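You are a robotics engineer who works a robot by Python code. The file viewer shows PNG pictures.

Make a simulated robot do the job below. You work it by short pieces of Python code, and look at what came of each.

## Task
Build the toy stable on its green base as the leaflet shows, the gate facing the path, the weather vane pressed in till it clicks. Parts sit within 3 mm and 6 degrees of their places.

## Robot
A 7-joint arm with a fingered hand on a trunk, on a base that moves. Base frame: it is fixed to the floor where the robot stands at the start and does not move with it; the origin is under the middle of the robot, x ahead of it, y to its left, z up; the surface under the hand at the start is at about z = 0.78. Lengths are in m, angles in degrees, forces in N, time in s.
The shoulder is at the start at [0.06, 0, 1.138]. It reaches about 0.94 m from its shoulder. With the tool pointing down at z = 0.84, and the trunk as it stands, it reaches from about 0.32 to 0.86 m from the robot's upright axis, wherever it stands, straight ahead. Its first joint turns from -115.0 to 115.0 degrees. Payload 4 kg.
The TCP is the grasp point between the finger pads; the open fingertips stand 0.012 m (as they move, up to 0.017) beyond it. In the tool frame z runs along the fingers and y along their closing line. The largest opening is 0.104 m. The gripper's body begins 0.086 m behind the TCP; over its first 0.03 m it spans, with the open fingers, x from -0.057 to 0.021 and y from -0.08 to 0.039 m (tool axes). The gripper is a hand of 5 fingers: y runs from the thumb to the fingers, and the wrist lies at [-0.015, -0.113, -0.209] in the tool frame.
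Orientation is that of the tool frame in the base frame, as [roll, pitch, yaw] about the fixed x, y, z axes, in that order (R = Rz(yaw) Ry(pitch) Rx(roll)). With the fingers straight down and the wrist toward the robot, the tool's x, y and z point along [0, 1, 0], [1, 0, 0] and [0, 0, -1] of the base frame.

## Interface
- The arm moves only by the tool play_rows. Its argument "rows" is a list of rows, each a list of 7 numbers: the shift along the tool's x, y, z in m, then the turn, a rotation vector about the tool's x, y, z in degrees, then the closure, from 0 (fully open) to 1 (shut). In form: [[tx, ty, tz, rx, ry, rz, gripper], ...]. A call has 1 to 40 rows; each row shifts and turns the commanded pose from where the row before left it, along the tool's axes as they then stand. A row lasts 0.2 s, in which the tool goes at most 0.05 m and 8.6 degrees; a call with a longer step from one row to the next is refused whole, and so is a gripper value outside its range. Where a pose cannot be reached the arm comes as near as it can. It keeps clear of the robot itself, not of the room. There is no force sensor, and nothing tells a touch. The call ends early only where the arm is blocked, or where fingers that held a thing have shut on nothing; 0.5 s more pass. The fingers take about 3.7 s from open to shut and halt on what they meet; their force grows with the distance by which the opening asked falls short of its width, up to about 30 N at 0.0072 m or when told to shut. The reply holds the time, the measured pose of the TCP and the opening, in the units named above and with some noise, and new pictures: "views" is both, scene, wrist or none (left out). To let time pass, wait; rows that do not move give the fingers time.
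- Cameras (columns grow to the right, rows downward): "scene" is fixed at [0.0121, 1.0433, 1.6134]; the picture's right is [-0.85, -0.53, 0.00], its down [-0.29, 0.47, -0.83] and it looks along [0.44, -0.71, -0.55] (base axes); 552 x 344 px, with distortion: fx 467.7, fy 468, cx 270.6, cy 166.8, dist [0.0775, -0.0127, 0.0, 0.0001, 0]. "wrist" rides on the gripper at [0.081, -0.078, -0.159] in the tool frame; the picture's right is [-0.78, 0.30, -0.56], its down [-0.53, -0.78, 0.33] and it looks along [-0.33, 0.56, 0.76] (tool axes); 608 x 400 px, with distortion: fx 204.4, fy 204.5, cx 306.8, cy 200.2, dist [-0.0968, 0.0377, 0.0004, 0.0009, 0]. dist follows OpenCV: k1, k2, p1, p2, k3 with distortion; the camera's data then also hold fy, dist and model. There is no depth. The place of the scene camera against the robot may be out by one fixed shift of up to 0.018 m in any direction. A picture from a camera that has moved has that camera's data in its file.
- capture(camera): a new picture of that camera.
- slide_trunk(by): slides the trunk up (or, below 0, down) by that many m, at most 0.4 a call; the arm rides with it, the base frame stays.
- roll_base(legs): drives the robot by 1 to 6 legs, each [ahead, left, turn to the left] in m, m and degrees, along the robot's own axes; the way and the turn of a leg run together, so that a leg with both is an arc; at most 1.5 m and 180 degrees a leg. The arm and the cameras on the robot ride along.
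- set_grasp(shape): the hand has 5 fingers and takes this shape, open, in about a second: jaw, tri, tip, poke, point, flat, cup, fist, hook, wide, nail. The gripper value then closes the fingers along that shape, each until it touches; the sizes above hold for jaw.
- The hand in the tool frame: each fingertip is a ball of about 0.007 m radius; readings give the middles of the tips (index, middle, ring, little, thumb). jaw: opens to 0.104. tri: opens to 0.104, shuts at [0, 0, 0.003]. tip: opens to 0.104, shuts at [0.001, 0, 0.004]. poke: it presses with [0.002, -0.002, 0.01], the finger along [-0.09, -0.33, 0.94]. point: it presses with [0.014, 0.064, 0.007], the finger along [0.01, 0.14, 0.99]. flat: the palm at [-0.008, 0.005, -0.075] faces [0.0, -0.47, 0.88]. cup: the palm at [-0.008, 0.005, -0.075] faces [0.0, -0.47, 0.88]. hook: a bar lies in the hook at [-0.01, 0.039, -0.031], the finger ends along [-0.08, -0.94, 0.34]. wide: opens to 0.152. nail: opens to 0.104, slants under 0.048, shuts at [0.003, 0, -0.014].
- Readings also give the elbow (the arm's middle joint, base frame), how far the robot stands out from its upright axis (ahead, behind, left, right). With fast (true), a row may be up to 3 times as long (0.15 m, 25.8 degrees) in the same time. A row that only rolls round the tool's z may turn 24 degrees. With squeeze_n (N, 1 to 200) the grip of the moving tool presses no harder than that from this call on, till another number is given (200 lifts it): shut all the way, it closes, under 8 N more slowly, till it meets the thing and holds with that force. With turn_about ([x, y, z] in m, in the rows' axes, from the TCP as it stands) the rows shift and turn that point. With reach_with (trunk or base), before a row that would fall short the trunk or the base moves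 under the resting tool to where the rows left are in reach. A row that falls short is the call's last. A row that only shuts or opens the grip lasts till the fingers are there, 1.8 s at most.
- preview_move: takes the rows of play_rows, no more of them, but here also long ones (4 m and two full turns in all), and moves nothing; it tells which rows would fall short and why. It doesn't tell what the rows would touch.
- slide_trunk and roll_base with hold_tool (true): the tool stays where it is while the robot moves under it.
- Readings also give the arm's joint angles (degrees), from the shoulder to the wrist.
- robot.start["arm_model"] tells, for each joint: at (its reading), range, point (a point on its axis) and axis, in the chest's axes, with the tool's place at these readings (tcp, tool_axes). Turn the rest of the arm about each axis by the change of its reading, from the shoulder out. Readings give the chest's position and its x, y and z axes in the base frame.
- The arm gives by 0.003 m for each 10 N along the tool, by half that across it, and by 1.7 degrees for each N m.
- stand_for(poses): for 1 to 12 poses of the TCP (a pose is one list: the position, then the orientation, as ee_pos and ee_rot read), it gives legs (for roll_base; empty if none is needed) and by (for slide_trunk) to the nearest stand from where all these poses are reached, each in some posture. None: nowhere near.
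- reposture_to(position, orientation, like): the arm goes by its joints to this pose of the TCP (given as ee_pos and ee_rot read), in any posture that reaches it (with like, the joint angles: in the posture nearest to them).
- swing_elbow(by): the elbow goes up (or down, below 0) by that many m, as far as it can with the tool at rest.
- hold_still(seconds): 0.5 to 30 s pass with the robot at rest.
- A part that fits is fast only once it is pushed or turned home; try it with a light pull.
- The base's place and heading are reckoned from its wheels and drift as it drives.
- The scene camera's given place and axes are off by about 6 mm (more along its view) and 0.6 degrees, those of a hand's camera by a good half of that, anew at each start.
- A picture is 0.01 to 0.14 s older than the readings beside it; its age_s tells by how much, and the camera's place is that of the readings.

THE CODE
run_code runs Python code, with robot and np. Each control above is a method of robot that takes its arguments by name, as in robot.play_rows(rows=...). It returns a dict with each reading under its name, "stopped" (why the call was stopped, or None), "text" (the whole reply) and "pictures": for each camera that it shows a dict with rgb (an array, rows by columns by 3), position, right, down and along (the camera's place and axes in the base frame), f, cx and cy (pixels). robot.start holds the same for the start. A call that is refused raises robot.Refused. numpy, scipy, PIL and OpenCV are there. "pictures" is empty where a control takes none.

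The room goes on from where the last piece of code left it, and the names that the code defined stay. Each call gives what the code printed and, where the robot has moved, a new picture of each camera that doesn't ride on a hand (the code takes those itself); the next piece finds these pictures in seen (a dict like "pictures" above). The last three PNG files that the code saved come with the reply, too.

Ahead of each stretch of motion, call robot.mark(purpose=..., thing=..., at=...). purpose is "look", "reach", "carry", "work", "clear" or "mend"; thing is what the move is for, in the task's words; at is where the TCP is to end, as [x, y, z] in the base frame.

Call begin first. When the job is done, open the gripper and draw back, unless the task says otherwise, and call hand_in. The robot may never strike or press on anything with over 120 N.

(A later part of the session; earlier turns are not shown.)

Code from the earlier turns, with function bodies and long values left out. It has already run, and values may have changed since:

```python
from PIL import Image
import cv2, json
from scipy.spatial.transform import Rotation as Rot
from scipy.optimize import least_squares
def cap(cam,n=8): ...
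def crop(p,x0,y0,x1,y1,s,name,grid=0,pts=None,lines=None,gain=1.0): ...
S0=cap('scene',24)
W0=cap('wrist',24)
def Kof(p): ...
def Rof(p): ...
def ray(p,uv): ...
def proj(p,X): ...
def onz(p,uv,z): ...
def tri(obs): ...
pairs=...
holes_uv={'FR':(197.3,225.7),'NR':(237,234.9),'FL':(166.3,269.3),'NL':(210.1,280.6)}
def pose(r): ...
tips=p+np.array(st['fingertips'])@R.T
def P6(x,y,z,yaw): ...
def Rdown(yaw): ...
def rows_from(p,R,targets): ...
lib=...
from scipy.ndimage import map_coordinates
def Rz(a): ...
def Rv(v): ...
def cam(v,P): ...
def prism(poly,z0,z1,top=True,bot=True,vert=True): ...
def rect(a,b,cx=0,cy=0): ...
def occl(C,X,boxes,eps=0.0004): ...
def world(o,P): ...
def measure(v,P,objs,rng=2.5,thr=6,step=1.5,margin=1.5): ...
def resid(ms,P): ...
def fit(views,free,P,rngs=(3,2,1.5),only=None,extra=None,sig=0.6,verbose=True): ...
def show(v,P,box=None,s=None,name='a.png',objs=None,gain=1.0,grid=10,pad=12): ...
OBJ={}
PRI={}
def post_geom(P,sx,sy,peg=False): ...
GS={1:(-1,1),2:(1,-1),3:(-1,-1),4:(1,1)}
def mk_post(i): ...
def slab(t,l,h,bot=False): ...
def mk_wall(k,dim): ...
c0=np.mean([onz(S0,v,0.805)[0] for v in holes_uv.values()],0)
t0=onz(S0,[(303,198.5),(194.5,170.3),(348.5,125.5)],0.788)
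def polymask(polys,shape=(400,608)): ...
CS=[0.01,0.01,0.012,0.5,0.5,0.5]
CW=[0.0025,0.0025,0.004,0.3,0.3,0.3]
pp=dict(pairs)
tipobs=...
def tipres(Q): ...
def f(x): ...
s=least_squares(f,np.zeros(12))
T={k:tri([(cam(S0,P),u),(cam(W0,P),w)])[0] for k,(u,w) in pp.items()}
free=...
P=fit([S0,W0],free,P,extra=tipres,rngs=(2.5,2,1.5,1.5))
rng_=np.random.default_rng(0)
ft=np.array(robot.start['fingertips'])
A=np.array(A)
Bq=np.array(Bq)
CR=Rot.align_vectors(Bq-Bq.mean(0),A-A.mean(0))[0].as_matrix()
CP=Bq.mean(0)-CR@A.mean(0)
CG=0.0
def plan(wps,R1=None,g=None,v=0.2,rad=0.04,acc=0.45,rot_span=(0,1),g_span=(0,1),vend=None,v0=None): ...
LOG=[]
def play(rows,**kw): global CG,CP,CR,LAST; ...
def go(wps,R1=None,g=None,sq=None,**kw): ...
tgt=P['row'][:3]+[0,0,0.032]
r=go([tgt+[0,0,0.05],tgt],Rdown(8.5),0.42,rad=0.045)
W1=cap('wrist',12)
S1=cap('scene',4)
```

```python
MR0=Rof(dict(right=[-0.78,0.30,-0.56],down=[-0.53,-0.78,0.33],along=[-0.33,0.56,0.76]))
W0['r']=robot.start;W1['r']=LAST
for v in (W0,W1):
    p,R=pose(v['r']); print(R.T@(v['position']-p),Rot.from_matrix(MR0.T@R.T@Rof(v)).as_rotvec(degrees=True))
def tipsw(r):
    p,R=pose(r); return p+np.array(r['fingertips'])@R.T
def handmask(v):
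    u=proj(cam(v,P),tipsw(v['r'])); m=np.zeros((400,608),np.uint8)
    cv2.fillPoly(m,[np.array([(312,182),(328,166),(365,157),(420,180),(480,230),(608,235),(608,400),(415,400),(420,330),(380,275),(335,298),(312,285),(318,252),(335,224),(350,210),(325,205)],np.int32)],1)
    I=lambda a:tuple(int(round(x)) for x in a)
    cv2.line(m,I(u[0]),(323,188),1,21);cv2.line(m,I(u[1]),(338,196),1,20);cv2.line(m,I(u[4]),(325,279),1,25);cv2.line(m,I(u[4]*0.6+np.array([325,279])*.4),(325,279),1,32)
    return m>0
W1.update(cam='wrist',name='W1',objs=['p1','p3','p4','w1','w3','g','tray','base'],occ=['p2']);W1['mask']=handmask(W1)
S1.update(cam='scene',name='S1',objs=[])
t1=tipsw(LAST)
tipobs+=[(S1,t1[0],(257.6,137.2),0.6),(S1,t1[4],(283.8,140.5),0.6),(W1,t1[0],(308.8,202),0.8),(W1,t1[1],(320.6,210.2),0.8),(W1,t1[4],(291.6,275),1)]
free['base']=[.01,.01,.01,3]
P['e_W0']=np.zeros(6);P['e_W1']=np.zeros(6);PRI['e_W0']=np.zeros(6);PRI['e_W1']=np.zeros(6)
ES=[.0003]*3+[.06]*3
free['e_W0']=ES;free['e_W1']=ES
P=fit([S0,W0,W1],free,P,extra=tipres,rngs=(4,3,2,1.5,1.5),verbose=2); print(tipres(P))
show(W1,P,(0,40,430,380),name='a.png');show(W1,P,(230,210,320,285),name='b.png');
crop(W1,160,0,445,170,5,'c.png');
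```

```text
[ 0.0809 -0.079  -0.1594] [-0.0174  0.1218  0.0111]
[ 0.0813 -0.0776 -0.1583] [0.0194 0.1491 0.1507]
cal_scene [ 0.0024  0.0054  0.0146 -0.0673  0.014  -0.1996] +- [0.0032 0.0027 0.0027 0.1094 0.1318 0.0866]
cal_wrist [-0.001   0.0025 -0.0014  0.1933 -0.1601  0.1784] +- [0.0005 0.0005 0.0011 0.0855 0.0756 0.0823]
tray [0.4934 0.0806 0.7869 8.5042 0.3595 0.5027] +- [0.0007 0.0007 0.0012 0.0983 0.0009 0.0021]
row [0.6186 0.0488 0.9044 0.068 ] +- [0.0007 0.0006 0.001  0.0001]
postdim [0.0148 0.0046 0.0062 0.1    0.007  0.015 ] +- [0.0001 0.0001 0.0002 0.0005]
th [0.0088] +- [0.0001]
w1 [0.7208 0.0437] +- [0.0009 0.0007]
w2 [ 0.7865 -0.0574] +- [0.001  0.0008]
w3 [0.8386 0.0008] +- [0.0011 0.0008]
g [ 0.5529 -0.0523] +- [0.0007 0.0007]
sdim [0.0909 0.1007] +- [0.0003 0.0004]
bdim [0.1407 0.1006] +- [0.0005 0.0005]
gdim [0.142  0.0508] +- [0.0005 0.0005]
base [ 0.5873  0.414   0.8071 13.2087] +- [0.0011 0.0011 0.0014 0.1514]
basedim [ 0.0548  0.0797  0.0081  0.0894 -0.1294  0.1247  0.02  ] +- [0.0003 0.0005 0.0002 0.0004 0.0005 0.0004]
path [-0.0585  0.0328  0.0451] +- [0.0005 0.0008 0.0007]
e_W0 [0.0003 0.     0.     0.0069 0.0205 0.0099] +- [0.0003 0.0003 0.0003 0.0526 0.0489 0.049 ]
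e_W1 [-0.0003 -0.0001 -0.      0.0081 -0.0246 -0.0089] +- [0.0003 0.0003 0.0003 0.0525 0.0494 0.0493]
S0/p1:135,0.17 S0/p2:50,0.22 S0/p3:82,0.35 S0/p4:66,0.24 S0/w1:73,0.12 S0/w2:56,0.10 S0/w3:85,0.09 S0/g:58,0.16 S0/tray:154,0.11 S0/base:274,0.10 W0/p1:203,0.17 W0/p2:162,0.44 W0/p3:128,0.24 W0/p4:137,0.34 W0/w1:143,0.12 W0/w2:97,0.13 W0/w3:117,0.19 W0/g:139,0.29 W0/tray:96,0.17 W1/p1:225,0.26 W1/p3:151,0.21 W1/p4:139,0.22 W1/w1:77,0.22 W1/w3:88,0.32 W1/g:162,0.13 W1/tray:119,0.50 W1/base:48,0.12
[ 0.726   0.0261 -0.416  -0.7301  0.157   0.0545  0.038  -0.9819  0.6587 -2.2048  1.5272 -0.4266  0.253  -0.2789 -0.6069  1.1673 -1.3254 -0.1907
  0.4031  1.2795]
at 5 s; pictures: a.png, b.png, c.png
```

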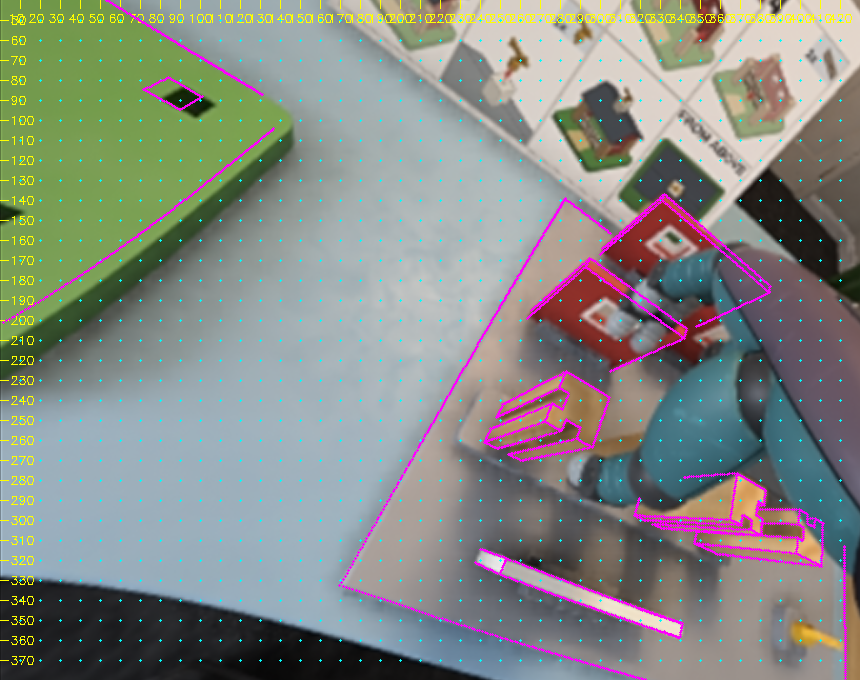

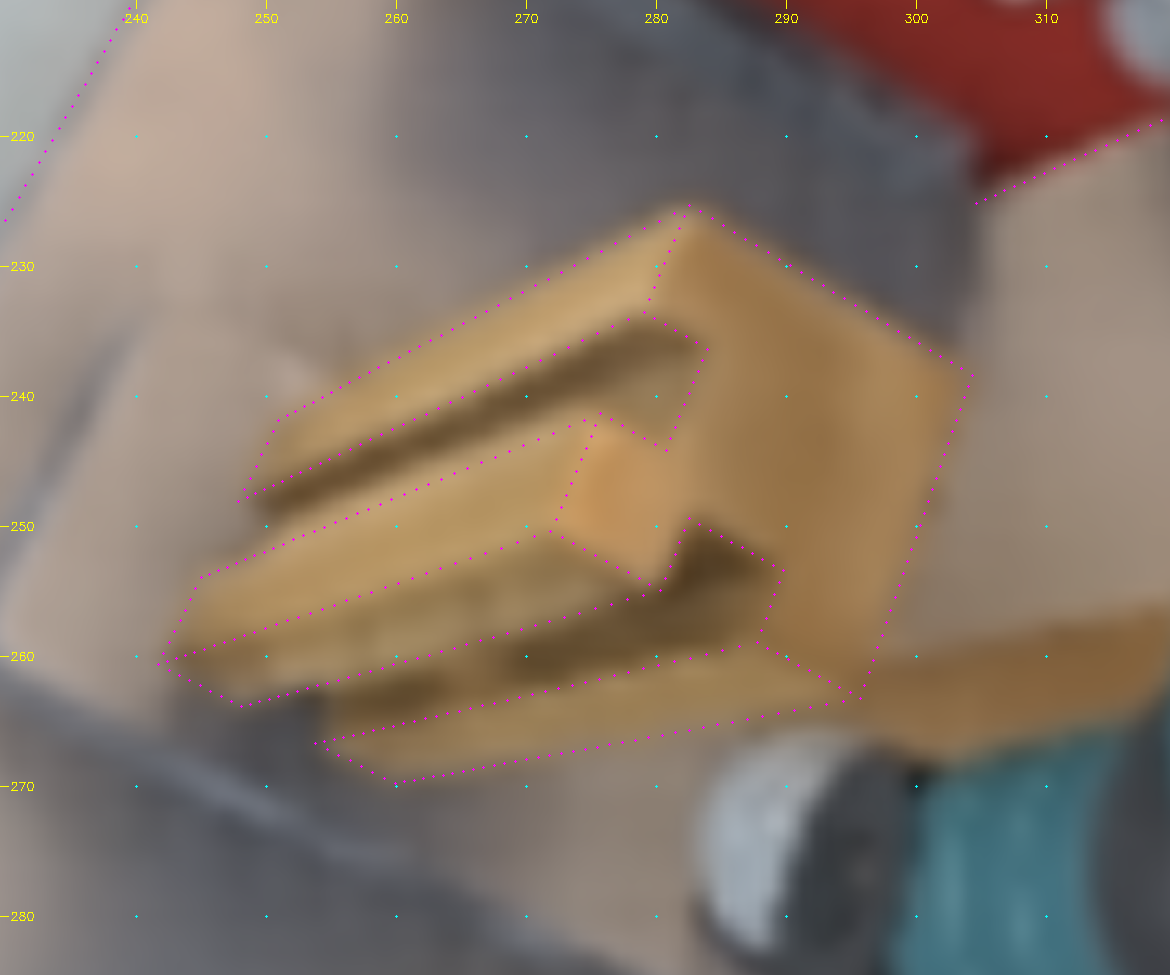

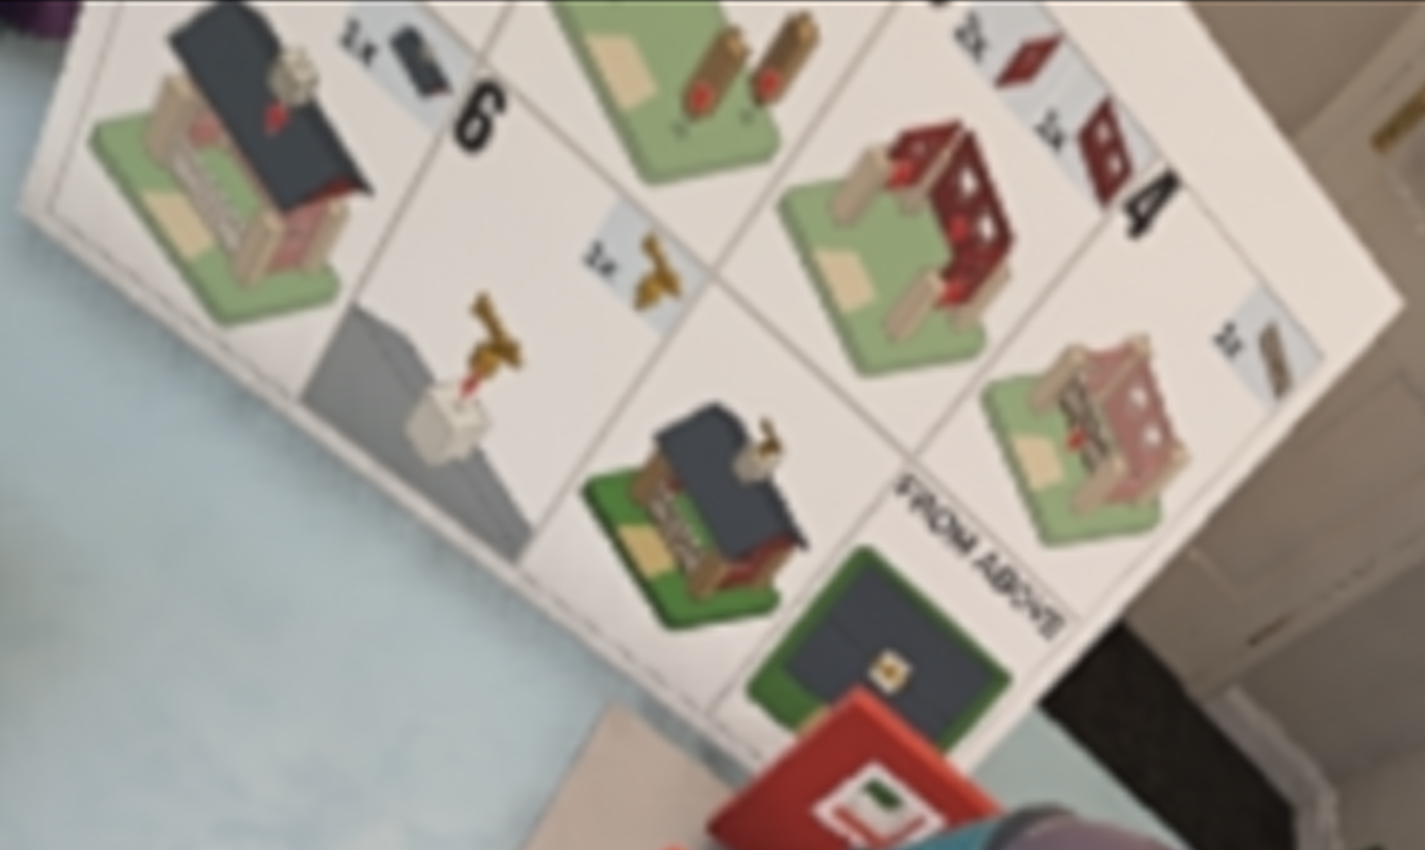

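```python
X,e=tri([(cam(S0,P),holes_uv['FR']),(cam(W1,P),(94.3,90.6))]);print(X,e)
P['base'][:3]=X-Rz(13.2)@[0.055,-0.08,0]; P['tray'][5]=0.481
def mk_post(i):
    def f(P):
        q=P['p%d'%i]; return (q[:3],Rv([q[4],q[5],0])@Rz(q[3]),*post_geom(P,*GS[i]))
    return f
for i in range(1,5):
    t,R,_,_=OBJ['p%d'%i](P); P['p%d'%i]=np.r_[t,8.5,0,0]; OBJ['p%d'%i]=mk_post(i); free['p%d'%i]=[.01,.01,.01,3,0,0]
free.pop('row')
P=fit([S0,W0,W1],free,P,extra=tipres,rngs=(3,2,1.5,1.5),verbose=2); print(tipres(P))
show(W1,P,(0,40,430,380),s=3,name='a.png',grid=0);show(W0,P,(110,20,300,210),name='b.png');
```

```text
[0.6623 0.3454 0.8028] [array([-0., -0.]), array([-0. ,  0.1])]
cal_scene [ 0.0016  0.0052  0.0148 -0.0698  0.0466 -0.1816] +- [0.0029 0.0025 0.0027 0.1006 0.1203 0.083 ]
cal_wrist [-0.0011  0.0026 -0.0015  0.2026 -0.1473  0.1696] +- [0.0005 0.0005 0.0011 0.0842 0.0804 0.083 ]
tray [0.4933 0.0806 0.7871 8.5352 0.3596 0.48  ] +- [0.0007 0.0007 0.0012 0.1011 0.0009 0.0015]
postdim [0.0148 0.0046 0.0062 0.1    0.007  0.015 ] +- [0.0001 0.0001 0.0002 0.0005]
th [0.0088] +- [0.0001]
w1 [0.7207 0.0437] +- [0.0009 0.0007]
w2 [ 0.7865 -0.0574] +- [0.001  0.0008]
w3 [0.8385 0.0008] +- [0.0011 0.0008]
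g [ 0.5529 -0.0523] +- [0.0007 0.0007]
sdim [0.0909 0.1006] +- [0.0003 0.0004]
bdim [0.1407 0.1006] +- [0.0005 0.0005]
gdim [0.142  0.0507] +- [0.0005 0.0005]
base [ 0.5906  0.4108  0.8031 13.1565] +- [0.001  0.0009 0.0012 0.1181]
basedim [ 0.055   0.0803  0.0083  0.0898 -0.1301  0.1252  0.02  ] +- [0.0002 0.0003 0.0001 0.0003 0.0005 0.0003]
path [-0.0588  0.033   0.0453] +- [0.0005 0.0008 0.0007]
e_W0 [0.0003 0.     0.     0.0082 0.0199 0.0038] +- [0.0003 0.0003 0.0003 0.0527 0.0489 0.0492]
e_W1 [-0.0003 -0.0001 -0.      0.0063 -0.0246 -0.0025] +- [0.0003 0.0003 0.0003 0.0526 0.0493 0.0496]
p1 [0.6186 0.0488 0.9044 8.5714 0.     0.    ] +- [0.0007 0.0006 0.001  0.3372]
p2 [ 0.6284 -0.0182  0.9049 10.0411  0.      0.    ] +- [0.0008 0.0007 0.0011 0.6081]
p3 [ 0.6386 -0.0855  0.9045  8.85    0.      0.    ] +- [0.0007 0.0007 0.001  0.4877]
p4 [ 0.6487 -0.1535  0.9044  7.6655  0.      0.    ] +- [0.0008 0.0007 0.0011 0.5133]
S0/p1:136,0.15 S0/p2:50,0.24 S0/p3:81,0.31 S0/p4:65,0.22 S0/w1:73,0.13 S0/w2:56,0.10 S0/w3:85,0.09 S0/g:58,0.15 S0/tray:154,0.10 S0/base:275,0.11 W0/p1:203,0.16 W0/p2:162,0.36 W0/p3:126,0.22 W0/p4:139,0.25 W0/w1:143,0.12 W0/w2:97,0.13 W0/w3:117,0.19 W0/g:139,0.29 W0/tray:98,0.18 W1/p1:224,0.25 W1/p3:151,0.24 W1/p4:136,0.19 W1/w1:77,0.23 W1/w3:88,0.30 W1/g:162,0.12 W1/tray:152,0.35 W1/base:138,0.08
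[ 0.689   0.0406 -0.4374 -0.7263  0.1508  0.074   0.0232 -0.9665  0.6818 -2.2582  1.533  -0.3632  0.2736 -0.2252 -0.5757  1.1567 -1.3061 -0.2005
  0.4332  1.2166]
at 5 s; pictures: a.png, b.png
```

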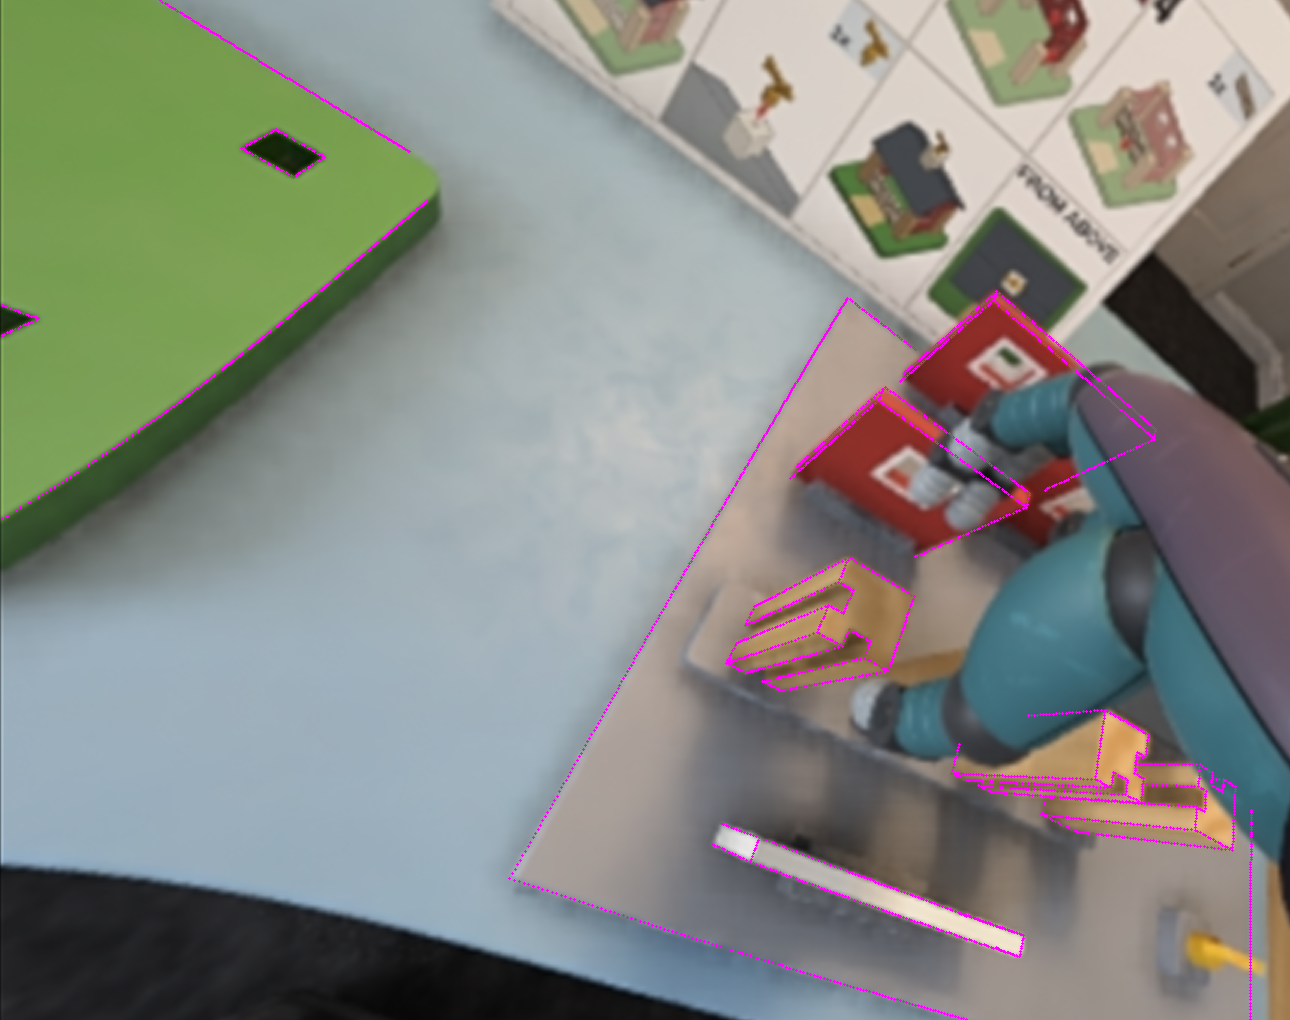

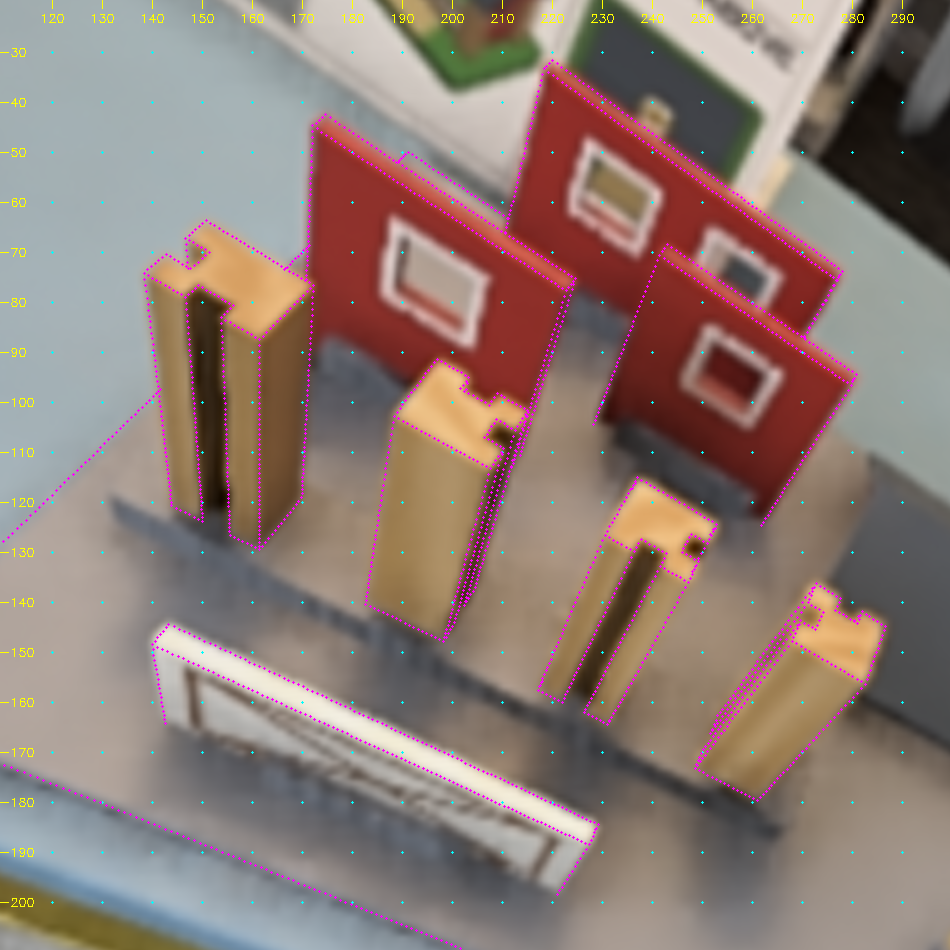

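```python
WV=[W0,W1]
def mount():
    global MT,MR
    MT=np.mean([pose(v['r'])[1].T@(v['position']-pose(v['r'])[0]) for v in WV],0)
    MR=Rot.from_matrix([pose(v['r'])[1].T@Rof(v) for v in WV]).mean().as_matrix()
mount()
def tool(v):
    R=Rof(v)@MR.T; return v['position']-R@MT,R
def look(n,objs=(),sobjs=(),occ=(),k=12):
    w=cap('wrist',k);s=cap('scene',4)
    w.update(cam='wrist',name='W%d'%n,objs=list(objs),occ=list(occ),r=LAST,CP=CP.copy(),CR=CR.copy());s.update(cam='scene',name='S%d'%n,objs=list(sobjs),occ=list(occ),r=LAST)
    w['mask']=handmask(w); globals()['W%d'%n]=w;globals()['S%d'%n]=s
    # the hand in the scene picture
    p,R=pose(LAST); t=tipsw(LAST); c=cam(s,P); m=np.zeros((344,552),np.uint8); I=lambda a:tuple(int(round(x)) for x in proj(c,a)[0])
    ft=np.array(LAST['fingertips']); sc=c['f']/((p-c['position'])@c['along'])
    for i in (0,1):
        k1=p+R@(ft[i]*[1,.5,0]+[0,.035,-.035]); cv2.line(m,I(t[i]),I(k1),1,int(0.026*sc)); cv2.line(m,I(k1),I(p+R@[0,.03,-.085]),1,int(0.036*sc))
    cv2.line(m,I(t[4]),I(p+R@(ft[4]*[1,.5,0]+[0,-.024,-.045])),1,int(0.028*sc));cv2.line(m,I(p+R@(ft[4]*[1,.5,0]+[0,-.024,-.045])),I(p+R@[0,-.03,-.1]),1,int(0.042*sc))
    cv2.line(m,I(p+R@[-.015,.01,-.085]),I(p+R@[-.015,-.113,-.209]),1,int(0.085*sc)); s['mask']=m>0
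    WV.append(w); mount(); p,R=tool(w)
    print('tool by camera',p,'err mm',(p-CP)*1000,Rot.from_matrix(R@CR.T).as_rotvec(degrees=True).round(2)); return w,s
p,R=tool(W1); print(p-CP,Rot.from_matrix(R@CR.T).as_rotvec(degrees=True))
err=p-CP
tgt=P['p1'][:3]+Rz(8.5)@[0.0007,0.0004,-0.015]-err
r=go([tgt],None,0.56,v=0.1)
r=play([[0,0,0,0,0,0,1.0]],squeeze_n=12); print(r['fingertips'])
look(2,['p1','p3','p4','w1','w3','g','tray','base'],['p1'],occ=['p2'])
show(W2,P,(230,180,350,300),name='a.png',objs=['p1']);show(S2,P,(230,100,330,190),name='b.png');
```

```text
[ 0.0015  0.0002 -0.0007] [0.01   0.1583 0.1525]
t 6.0 n 4 stopped None pos [0.6169 0.0498 0.8895] err mm [-0.8491  0.6641 -0.5278] rot err [0.07 0.21 0.1 ] w 0.0451
t 8.1 n 1 stopped None pos [0.6169 0.0498 0.8896] err mm [-0.8491  0.6641 -0.4278] rot err [-0.03  0.2   0.1 ] w 0.0235
[[0.008, 0.0185, 0.0037], [-0.0093, 0.0182, 0.005], [-0.0246, -0.0071, -0.0616], [-0.0362, -0.0087, -0.0679], [0.0012, -0.0202, 0.0028]]
tool by camera [0.6176 0.0497 0.8891] err mm [-0.191   0.5618 -0.9165] [-0.04  0.21  0.12]
at 8 s; pictures: scene, a.png, b.png
```

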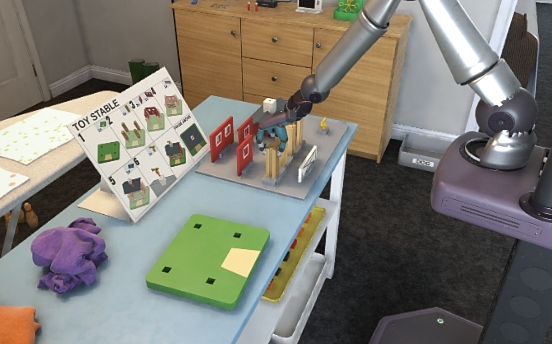

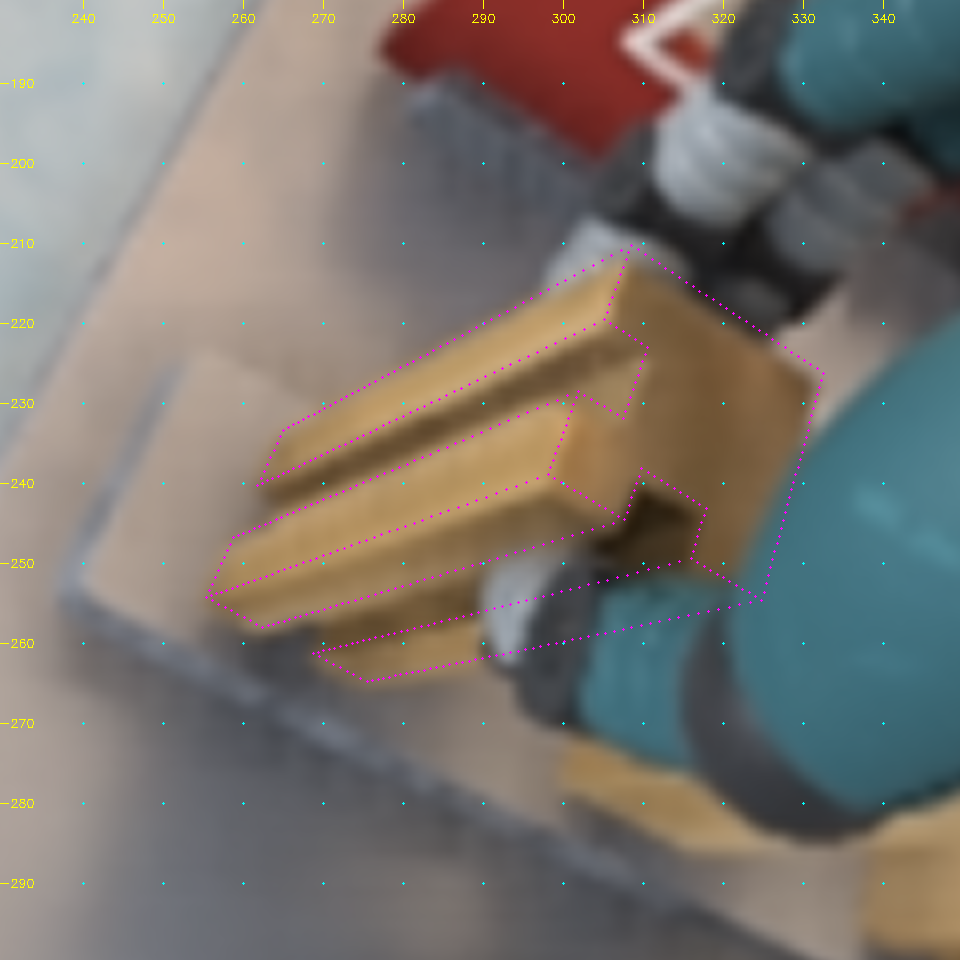

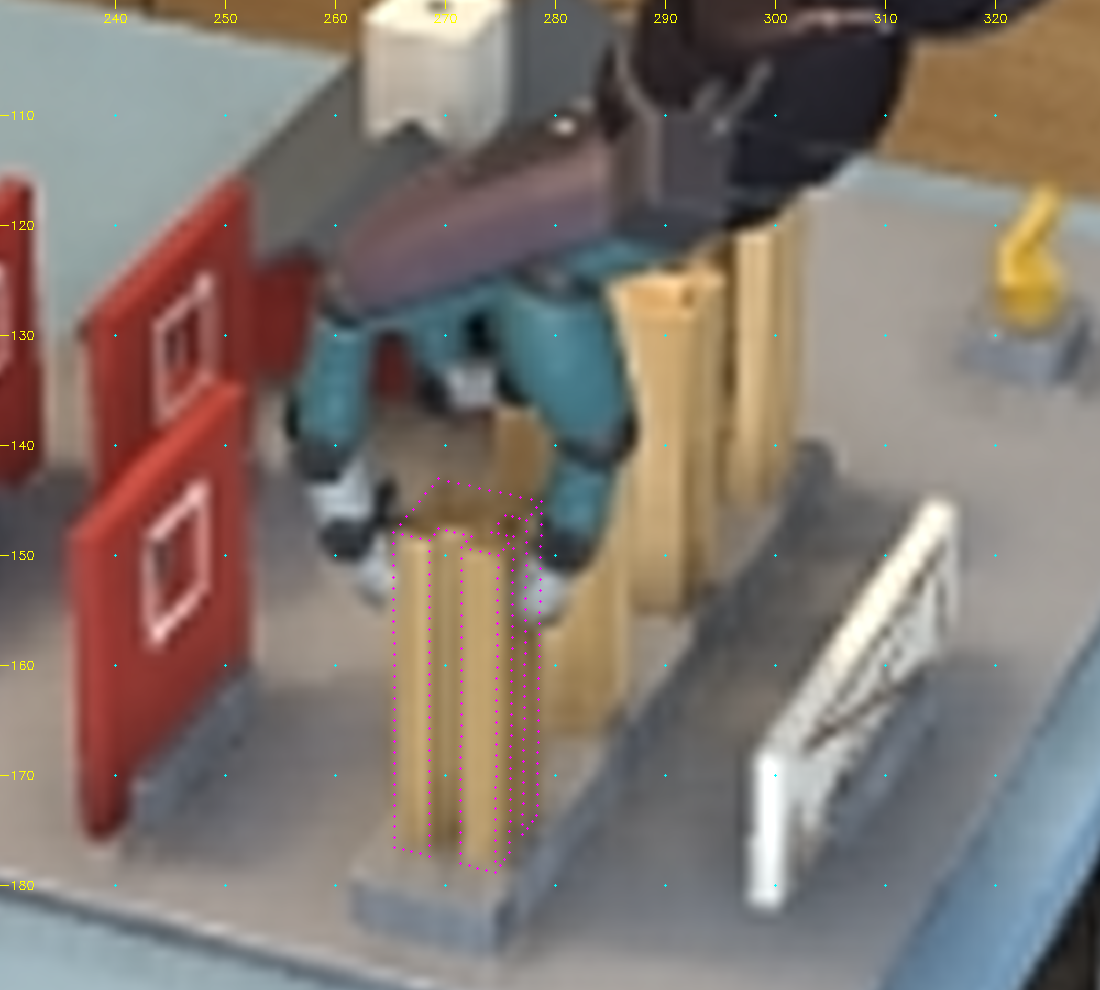

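```python
HS={1:(1,-1),2:(-1,1),3:(1,1),4:(-1,-1)}
def hole(i): return P['base'][:3]+Rz(P['base'][3])@[0.055*HS[i][0],0.08*HS[i][1],0]
def mark(pu,th,at): robot.mark(purpose=pu,thing=th,at=[round(float(x),4) for x in at])
h=hole(1); mark('carry','first post',h+[0,0,0.085])
t=h+[0,0,0.085+0.028]
r=go([CP+[0,0,0.065],t+[0,0,0.035],t],Rdown(13.15),None,rad=[0.04,0.035],v=0.22,acc=0.3); print(r['fingertips'])
look(3,['h','base'],['h','base'])
def held(name,geom):
    def f(P):
        q=P[name]; return (q[:3],Rv([q[4],q[5],0])@Rz(q[3]),*geom(P))
    OBJ[name]=f
held('h',lambda P:post_geom(P,*GS[1],peg=True))
p,R=tool(W3); P['h']=np.r_[p+[0,0,0.015],13.15,0,0]
show(W3,P,(220,190,350,300),name='a.png');show(S3,P,(160,150,250,245),name='b.png');show(W3,P,(0,0,608,400),name='c.png',grid=0);
```

```text
t 11.2 n 13 stopped None pos [0.6622 0.3452 0.9176] err mm [-0.1401 -0.2015  1.4975] rot err [0.15 0.24 0.05] w 0.0234
[[0.008, 0.0185, 0.0037], [-0.0093, 0.0182, 0.005], [-0.025, -0.0053, -0.0657], [-0.037, -0.0061, -0.0703], [0.0009, -0.02, 0.0026]]
tool by camera [0.6623 0.3461 0.9162] err mm [-0.0885  0.6867  0.0727] [0.14 0.22 0.08]
at 11 s; pictures: scene, a.png, b.png, c.png
```

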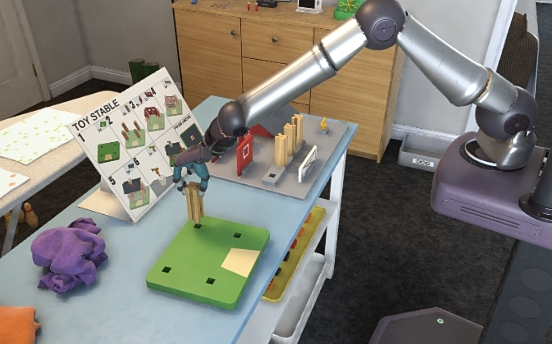

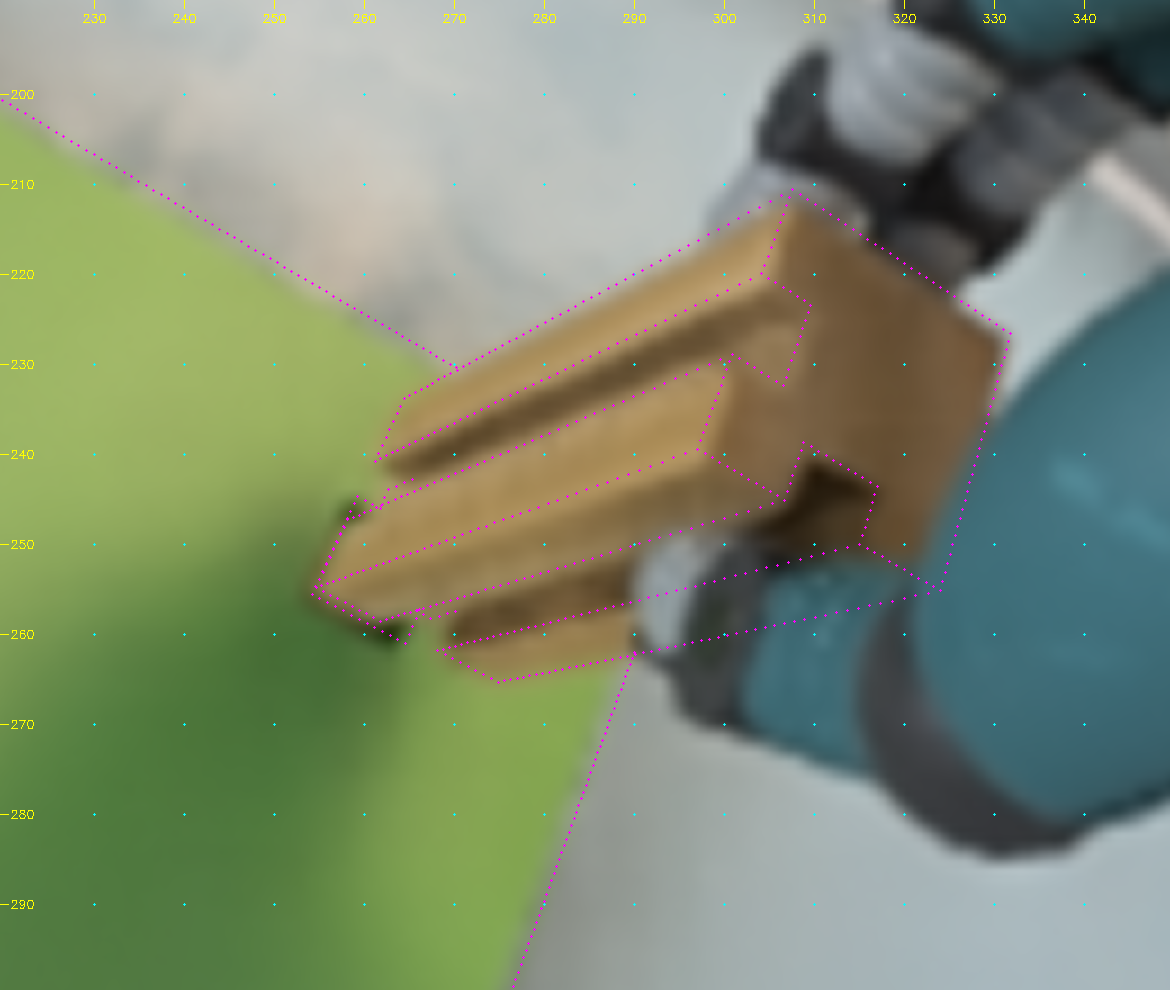

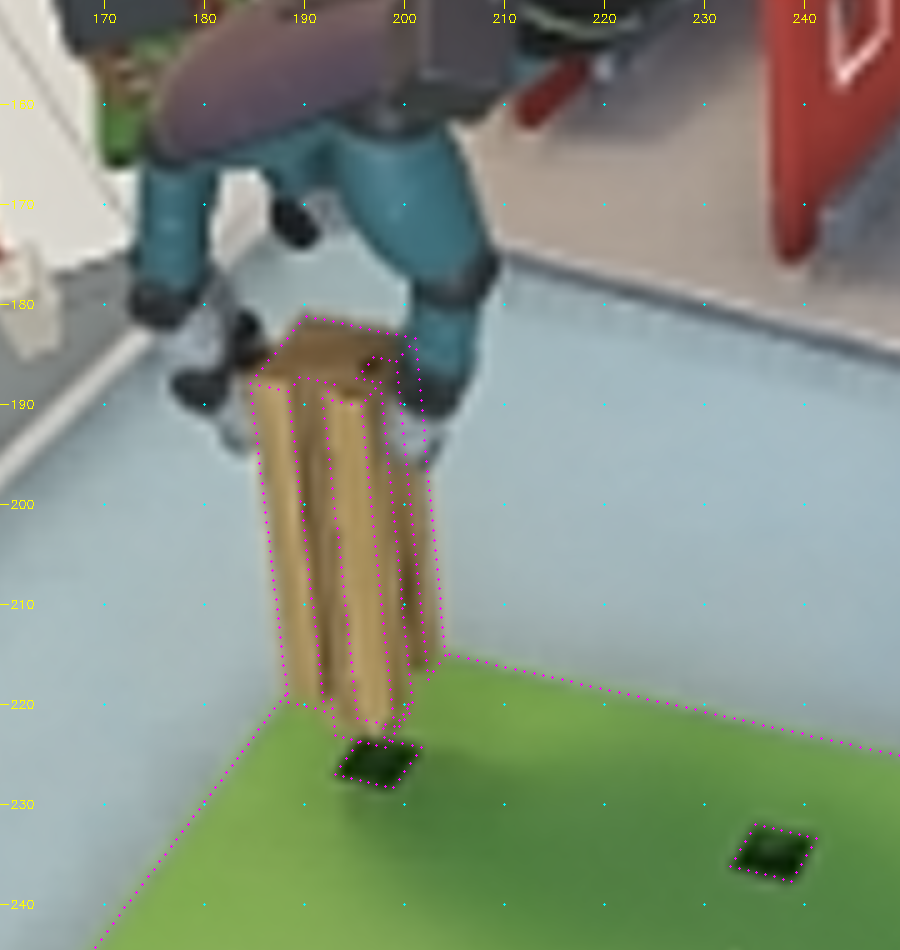

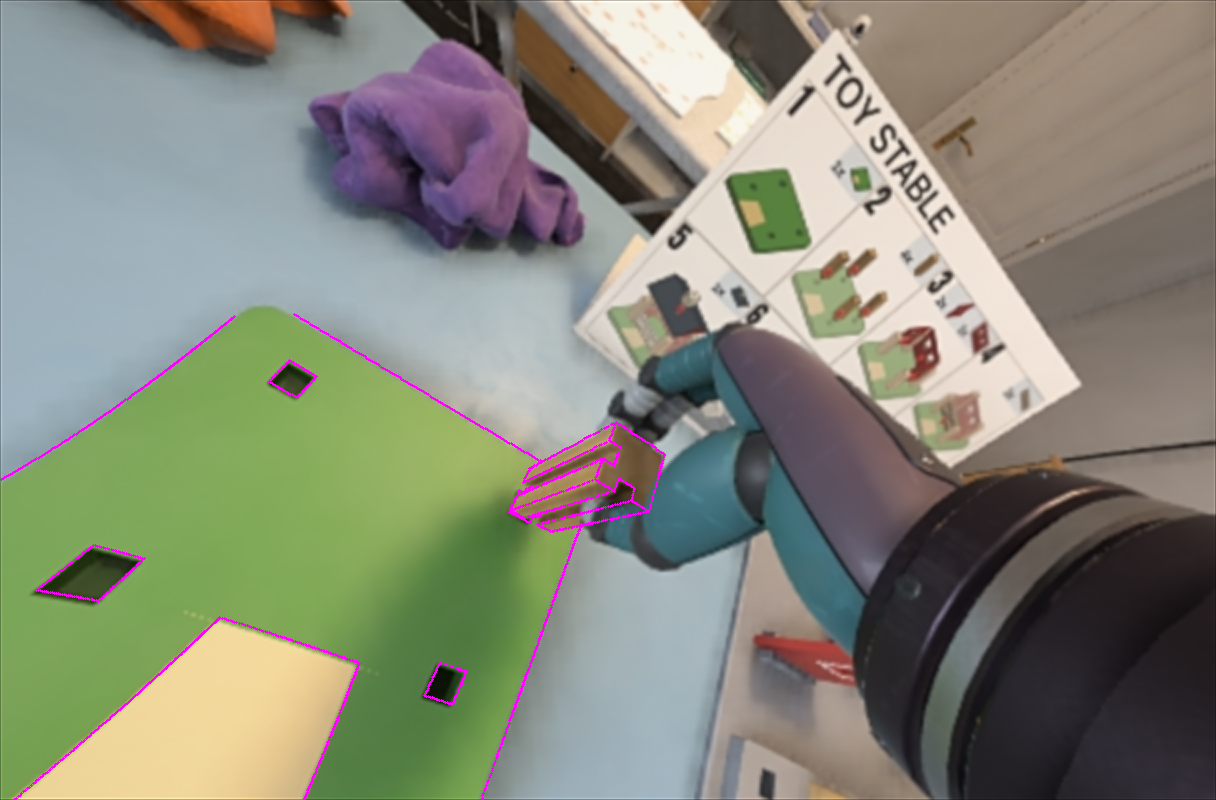

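```python
W2['objs']=['p3','p4','w1','w3','g','tray','base'];W2['occ']=['p1','p2']
for n in('W2','W3'): P['e_'+n]=np.zeros(6);PRI['e_'+n]=np.zeros(6);free['e_'+n]=ES
free['h']=[.004,.004,.003,3,3,3]; free['postdim']=[.002,.002,.002,.005,0.002,0.004]
P=fit([S0,W0,W1,W2,W3,S3],free,P,extra=tipres,rngs=(2.5,2,1.5,1.5),verbose=2); print(tipres(P))
t,R,_,_=OBJ['h'](P); print('peg tip',t+R@[0,0,-0.112],'hole',hole(1)); p,Rt=tool(W3); print('in tool',Rt.T@(t-p))
show(W3,P,(235,195,345,285),name='a.png');crop(S3,175,175,220,235,16,'b.png',5);crop(S3,250,125,305,195,14,'c.png',5);
```

```text
cal_scene [ 0.0052  0.006   0.0151 -0.0426 -0.0974 -0.1789] +- [0.002  0.002  0.0017 0.0809 0.083  0.0643]
cal_wrist [-0.0007  0.0025 -0.0018  0.2919 -0.1743  0.1091] +- [0.0004 0.0005 0.0011 0.0599 0.061  0.0568]
tray [0.493  0.0803 0.7873 8.5758 0.3596 0.4792] +- [0.0006 0.0006 0.001  0.0647 0.0006 0.0012]
postdim [0.0148 0.0046 0.0062 0.1001 0.0081 0.0147] +- [0.     0.0001 0.0002 0.0004 0.0004 0.0017]
th [0.0086] +- [0.0001]
w1 [0.7205 0.0441] +- [0.0007 0.0006]
w2 [ 0.7864 -0.057 ] +- [0.0008 0.0007]
w3 [0.8385 0.0015] +- [0.0009 0.0007]
g [ 0.5528 -0.0524] +- [0.0006 0.0006]
sdim [0.091  0.1005] +- [0.0002 0.0004]
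bdim [0.1411 0.1002] +- [0.0004 0.0005]
gdim [0.1423 0.0508] +- [0.0004 0.0004]
base [ 0.5896  0.4108  0.8031 13.264 ] +- [0.0008 0.0006 0.001  0.0705]
basedim [ 0.0551  0.08    0.0083  0.09   -0.13    0.1249  0.02  ] +- [0.0001 0.0001 0.     0.0002 0.0003 0.0002]
path [-0.059   0.033   0.0455] +- [0.0001 0.0001 0.0002]
e_W0 [ 0.0003  0.     -0.0001 -0.0191  0.0587 -0.0085] +- [0.0003 0.0003 0.0003 0.048  0.0442 0.044 ]
e_W1 [-0.0006 -0.     -0.0002  0.0116  0.0416  0.0079] +- [0.0002 0.0002 0.0002 0.0399 0.0414 0.0365]
p1 [0.6183 0.049  0.9045 8.6399 0.     0.    ] +- [0.0006 0.0006 0.0009 0.3331]
p2 [ 0.6282 -0.018   0.905  10.2381  0.      0.    ] +- [0.0007 0.0006 0.001  0.6001]
p3 [ 0.6386 -0.0853  0.9046  8.8641  0.      0.    ] +- [0.0007 0.0006 0.0009 0.3698]
p4 [ 0.6489 -0.1534  0.9045  7.7612  0.      0.    ] +- [0.0007 0.0007 0.001  0.4233]
e_W2 [ 0.0001 -0.     -0.0001  0.018  -0.0756  0.0043] +- [0.0002 0.0002 0.0002 0.041  0.0421 0.0366]
e_W3 [ 0.0001  0.      0.0004  0.0122 -0.0254  0.0017] +- [0.0003 0.0003 0.0003 0.0508 0.053  0.0454]
h [ 0.6627  0.3449  0.931  14.8833  0.5913  0.1116] +- [0.0009 0.0007 0.0012 0.4342 0.204  0.2837]
S0/p1:135,0.18 S0/p2:50,0.22 S0/p3:81,0.33 S0/p4:67,0.25 S0/w1:73,0.12 S0/w2:56,0.09 S0/w3:84,0.11 S0/g:58,0.15 S0/tray:153,0.14 S0/base:275,0.11 W0/p1:203,0.16 W0/p2:162,0.36 W0/p3:126,0.21 W0/p4:139,0.25 W0/w1:143,0.12 W0/w2:97,0.14 W0/w3:115,0.18 W0/g:139,0.29 W0/tray:98,0.19 W1/p1:224,0.26 W1/p3:151,0.24 W1/p4:137,0.19 W1/w1:77,0.22 W1/w3:88,0.34 W1/g:162,0.11 W1/tray:151,0.33 W1/base:138,0.10 W2/p3:132,0.21 W2/p4:84,0.26 W2/w1:65,0.11 W2/w3:141,0.31 W2/g:168,0.12 W2/tray:114,0.35 W2/base:118,0.10 W3/h:179,0.15 W3/base:437,0.14 S3/h:115,0.13 S3/base:271,0.11
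[ 0.743  -0.1056 -0.3772 -0.9101 -0.0356  0.2294 -0.1767 -0.8032  0.3431 -2.2741  1.4002 -0.4671  0.122  -0.3429 -0.396   1.2315 -1.1593 -0.1172
  0.4769  1.0721]
peg tip [0.6625 0.3461 0.819 ] hole [0.6615 0.3456 0.8031]
in tool [-0.0012  0.0001 -0.0148]
at 11 s; pictures: a.png, b.png, c.png
```

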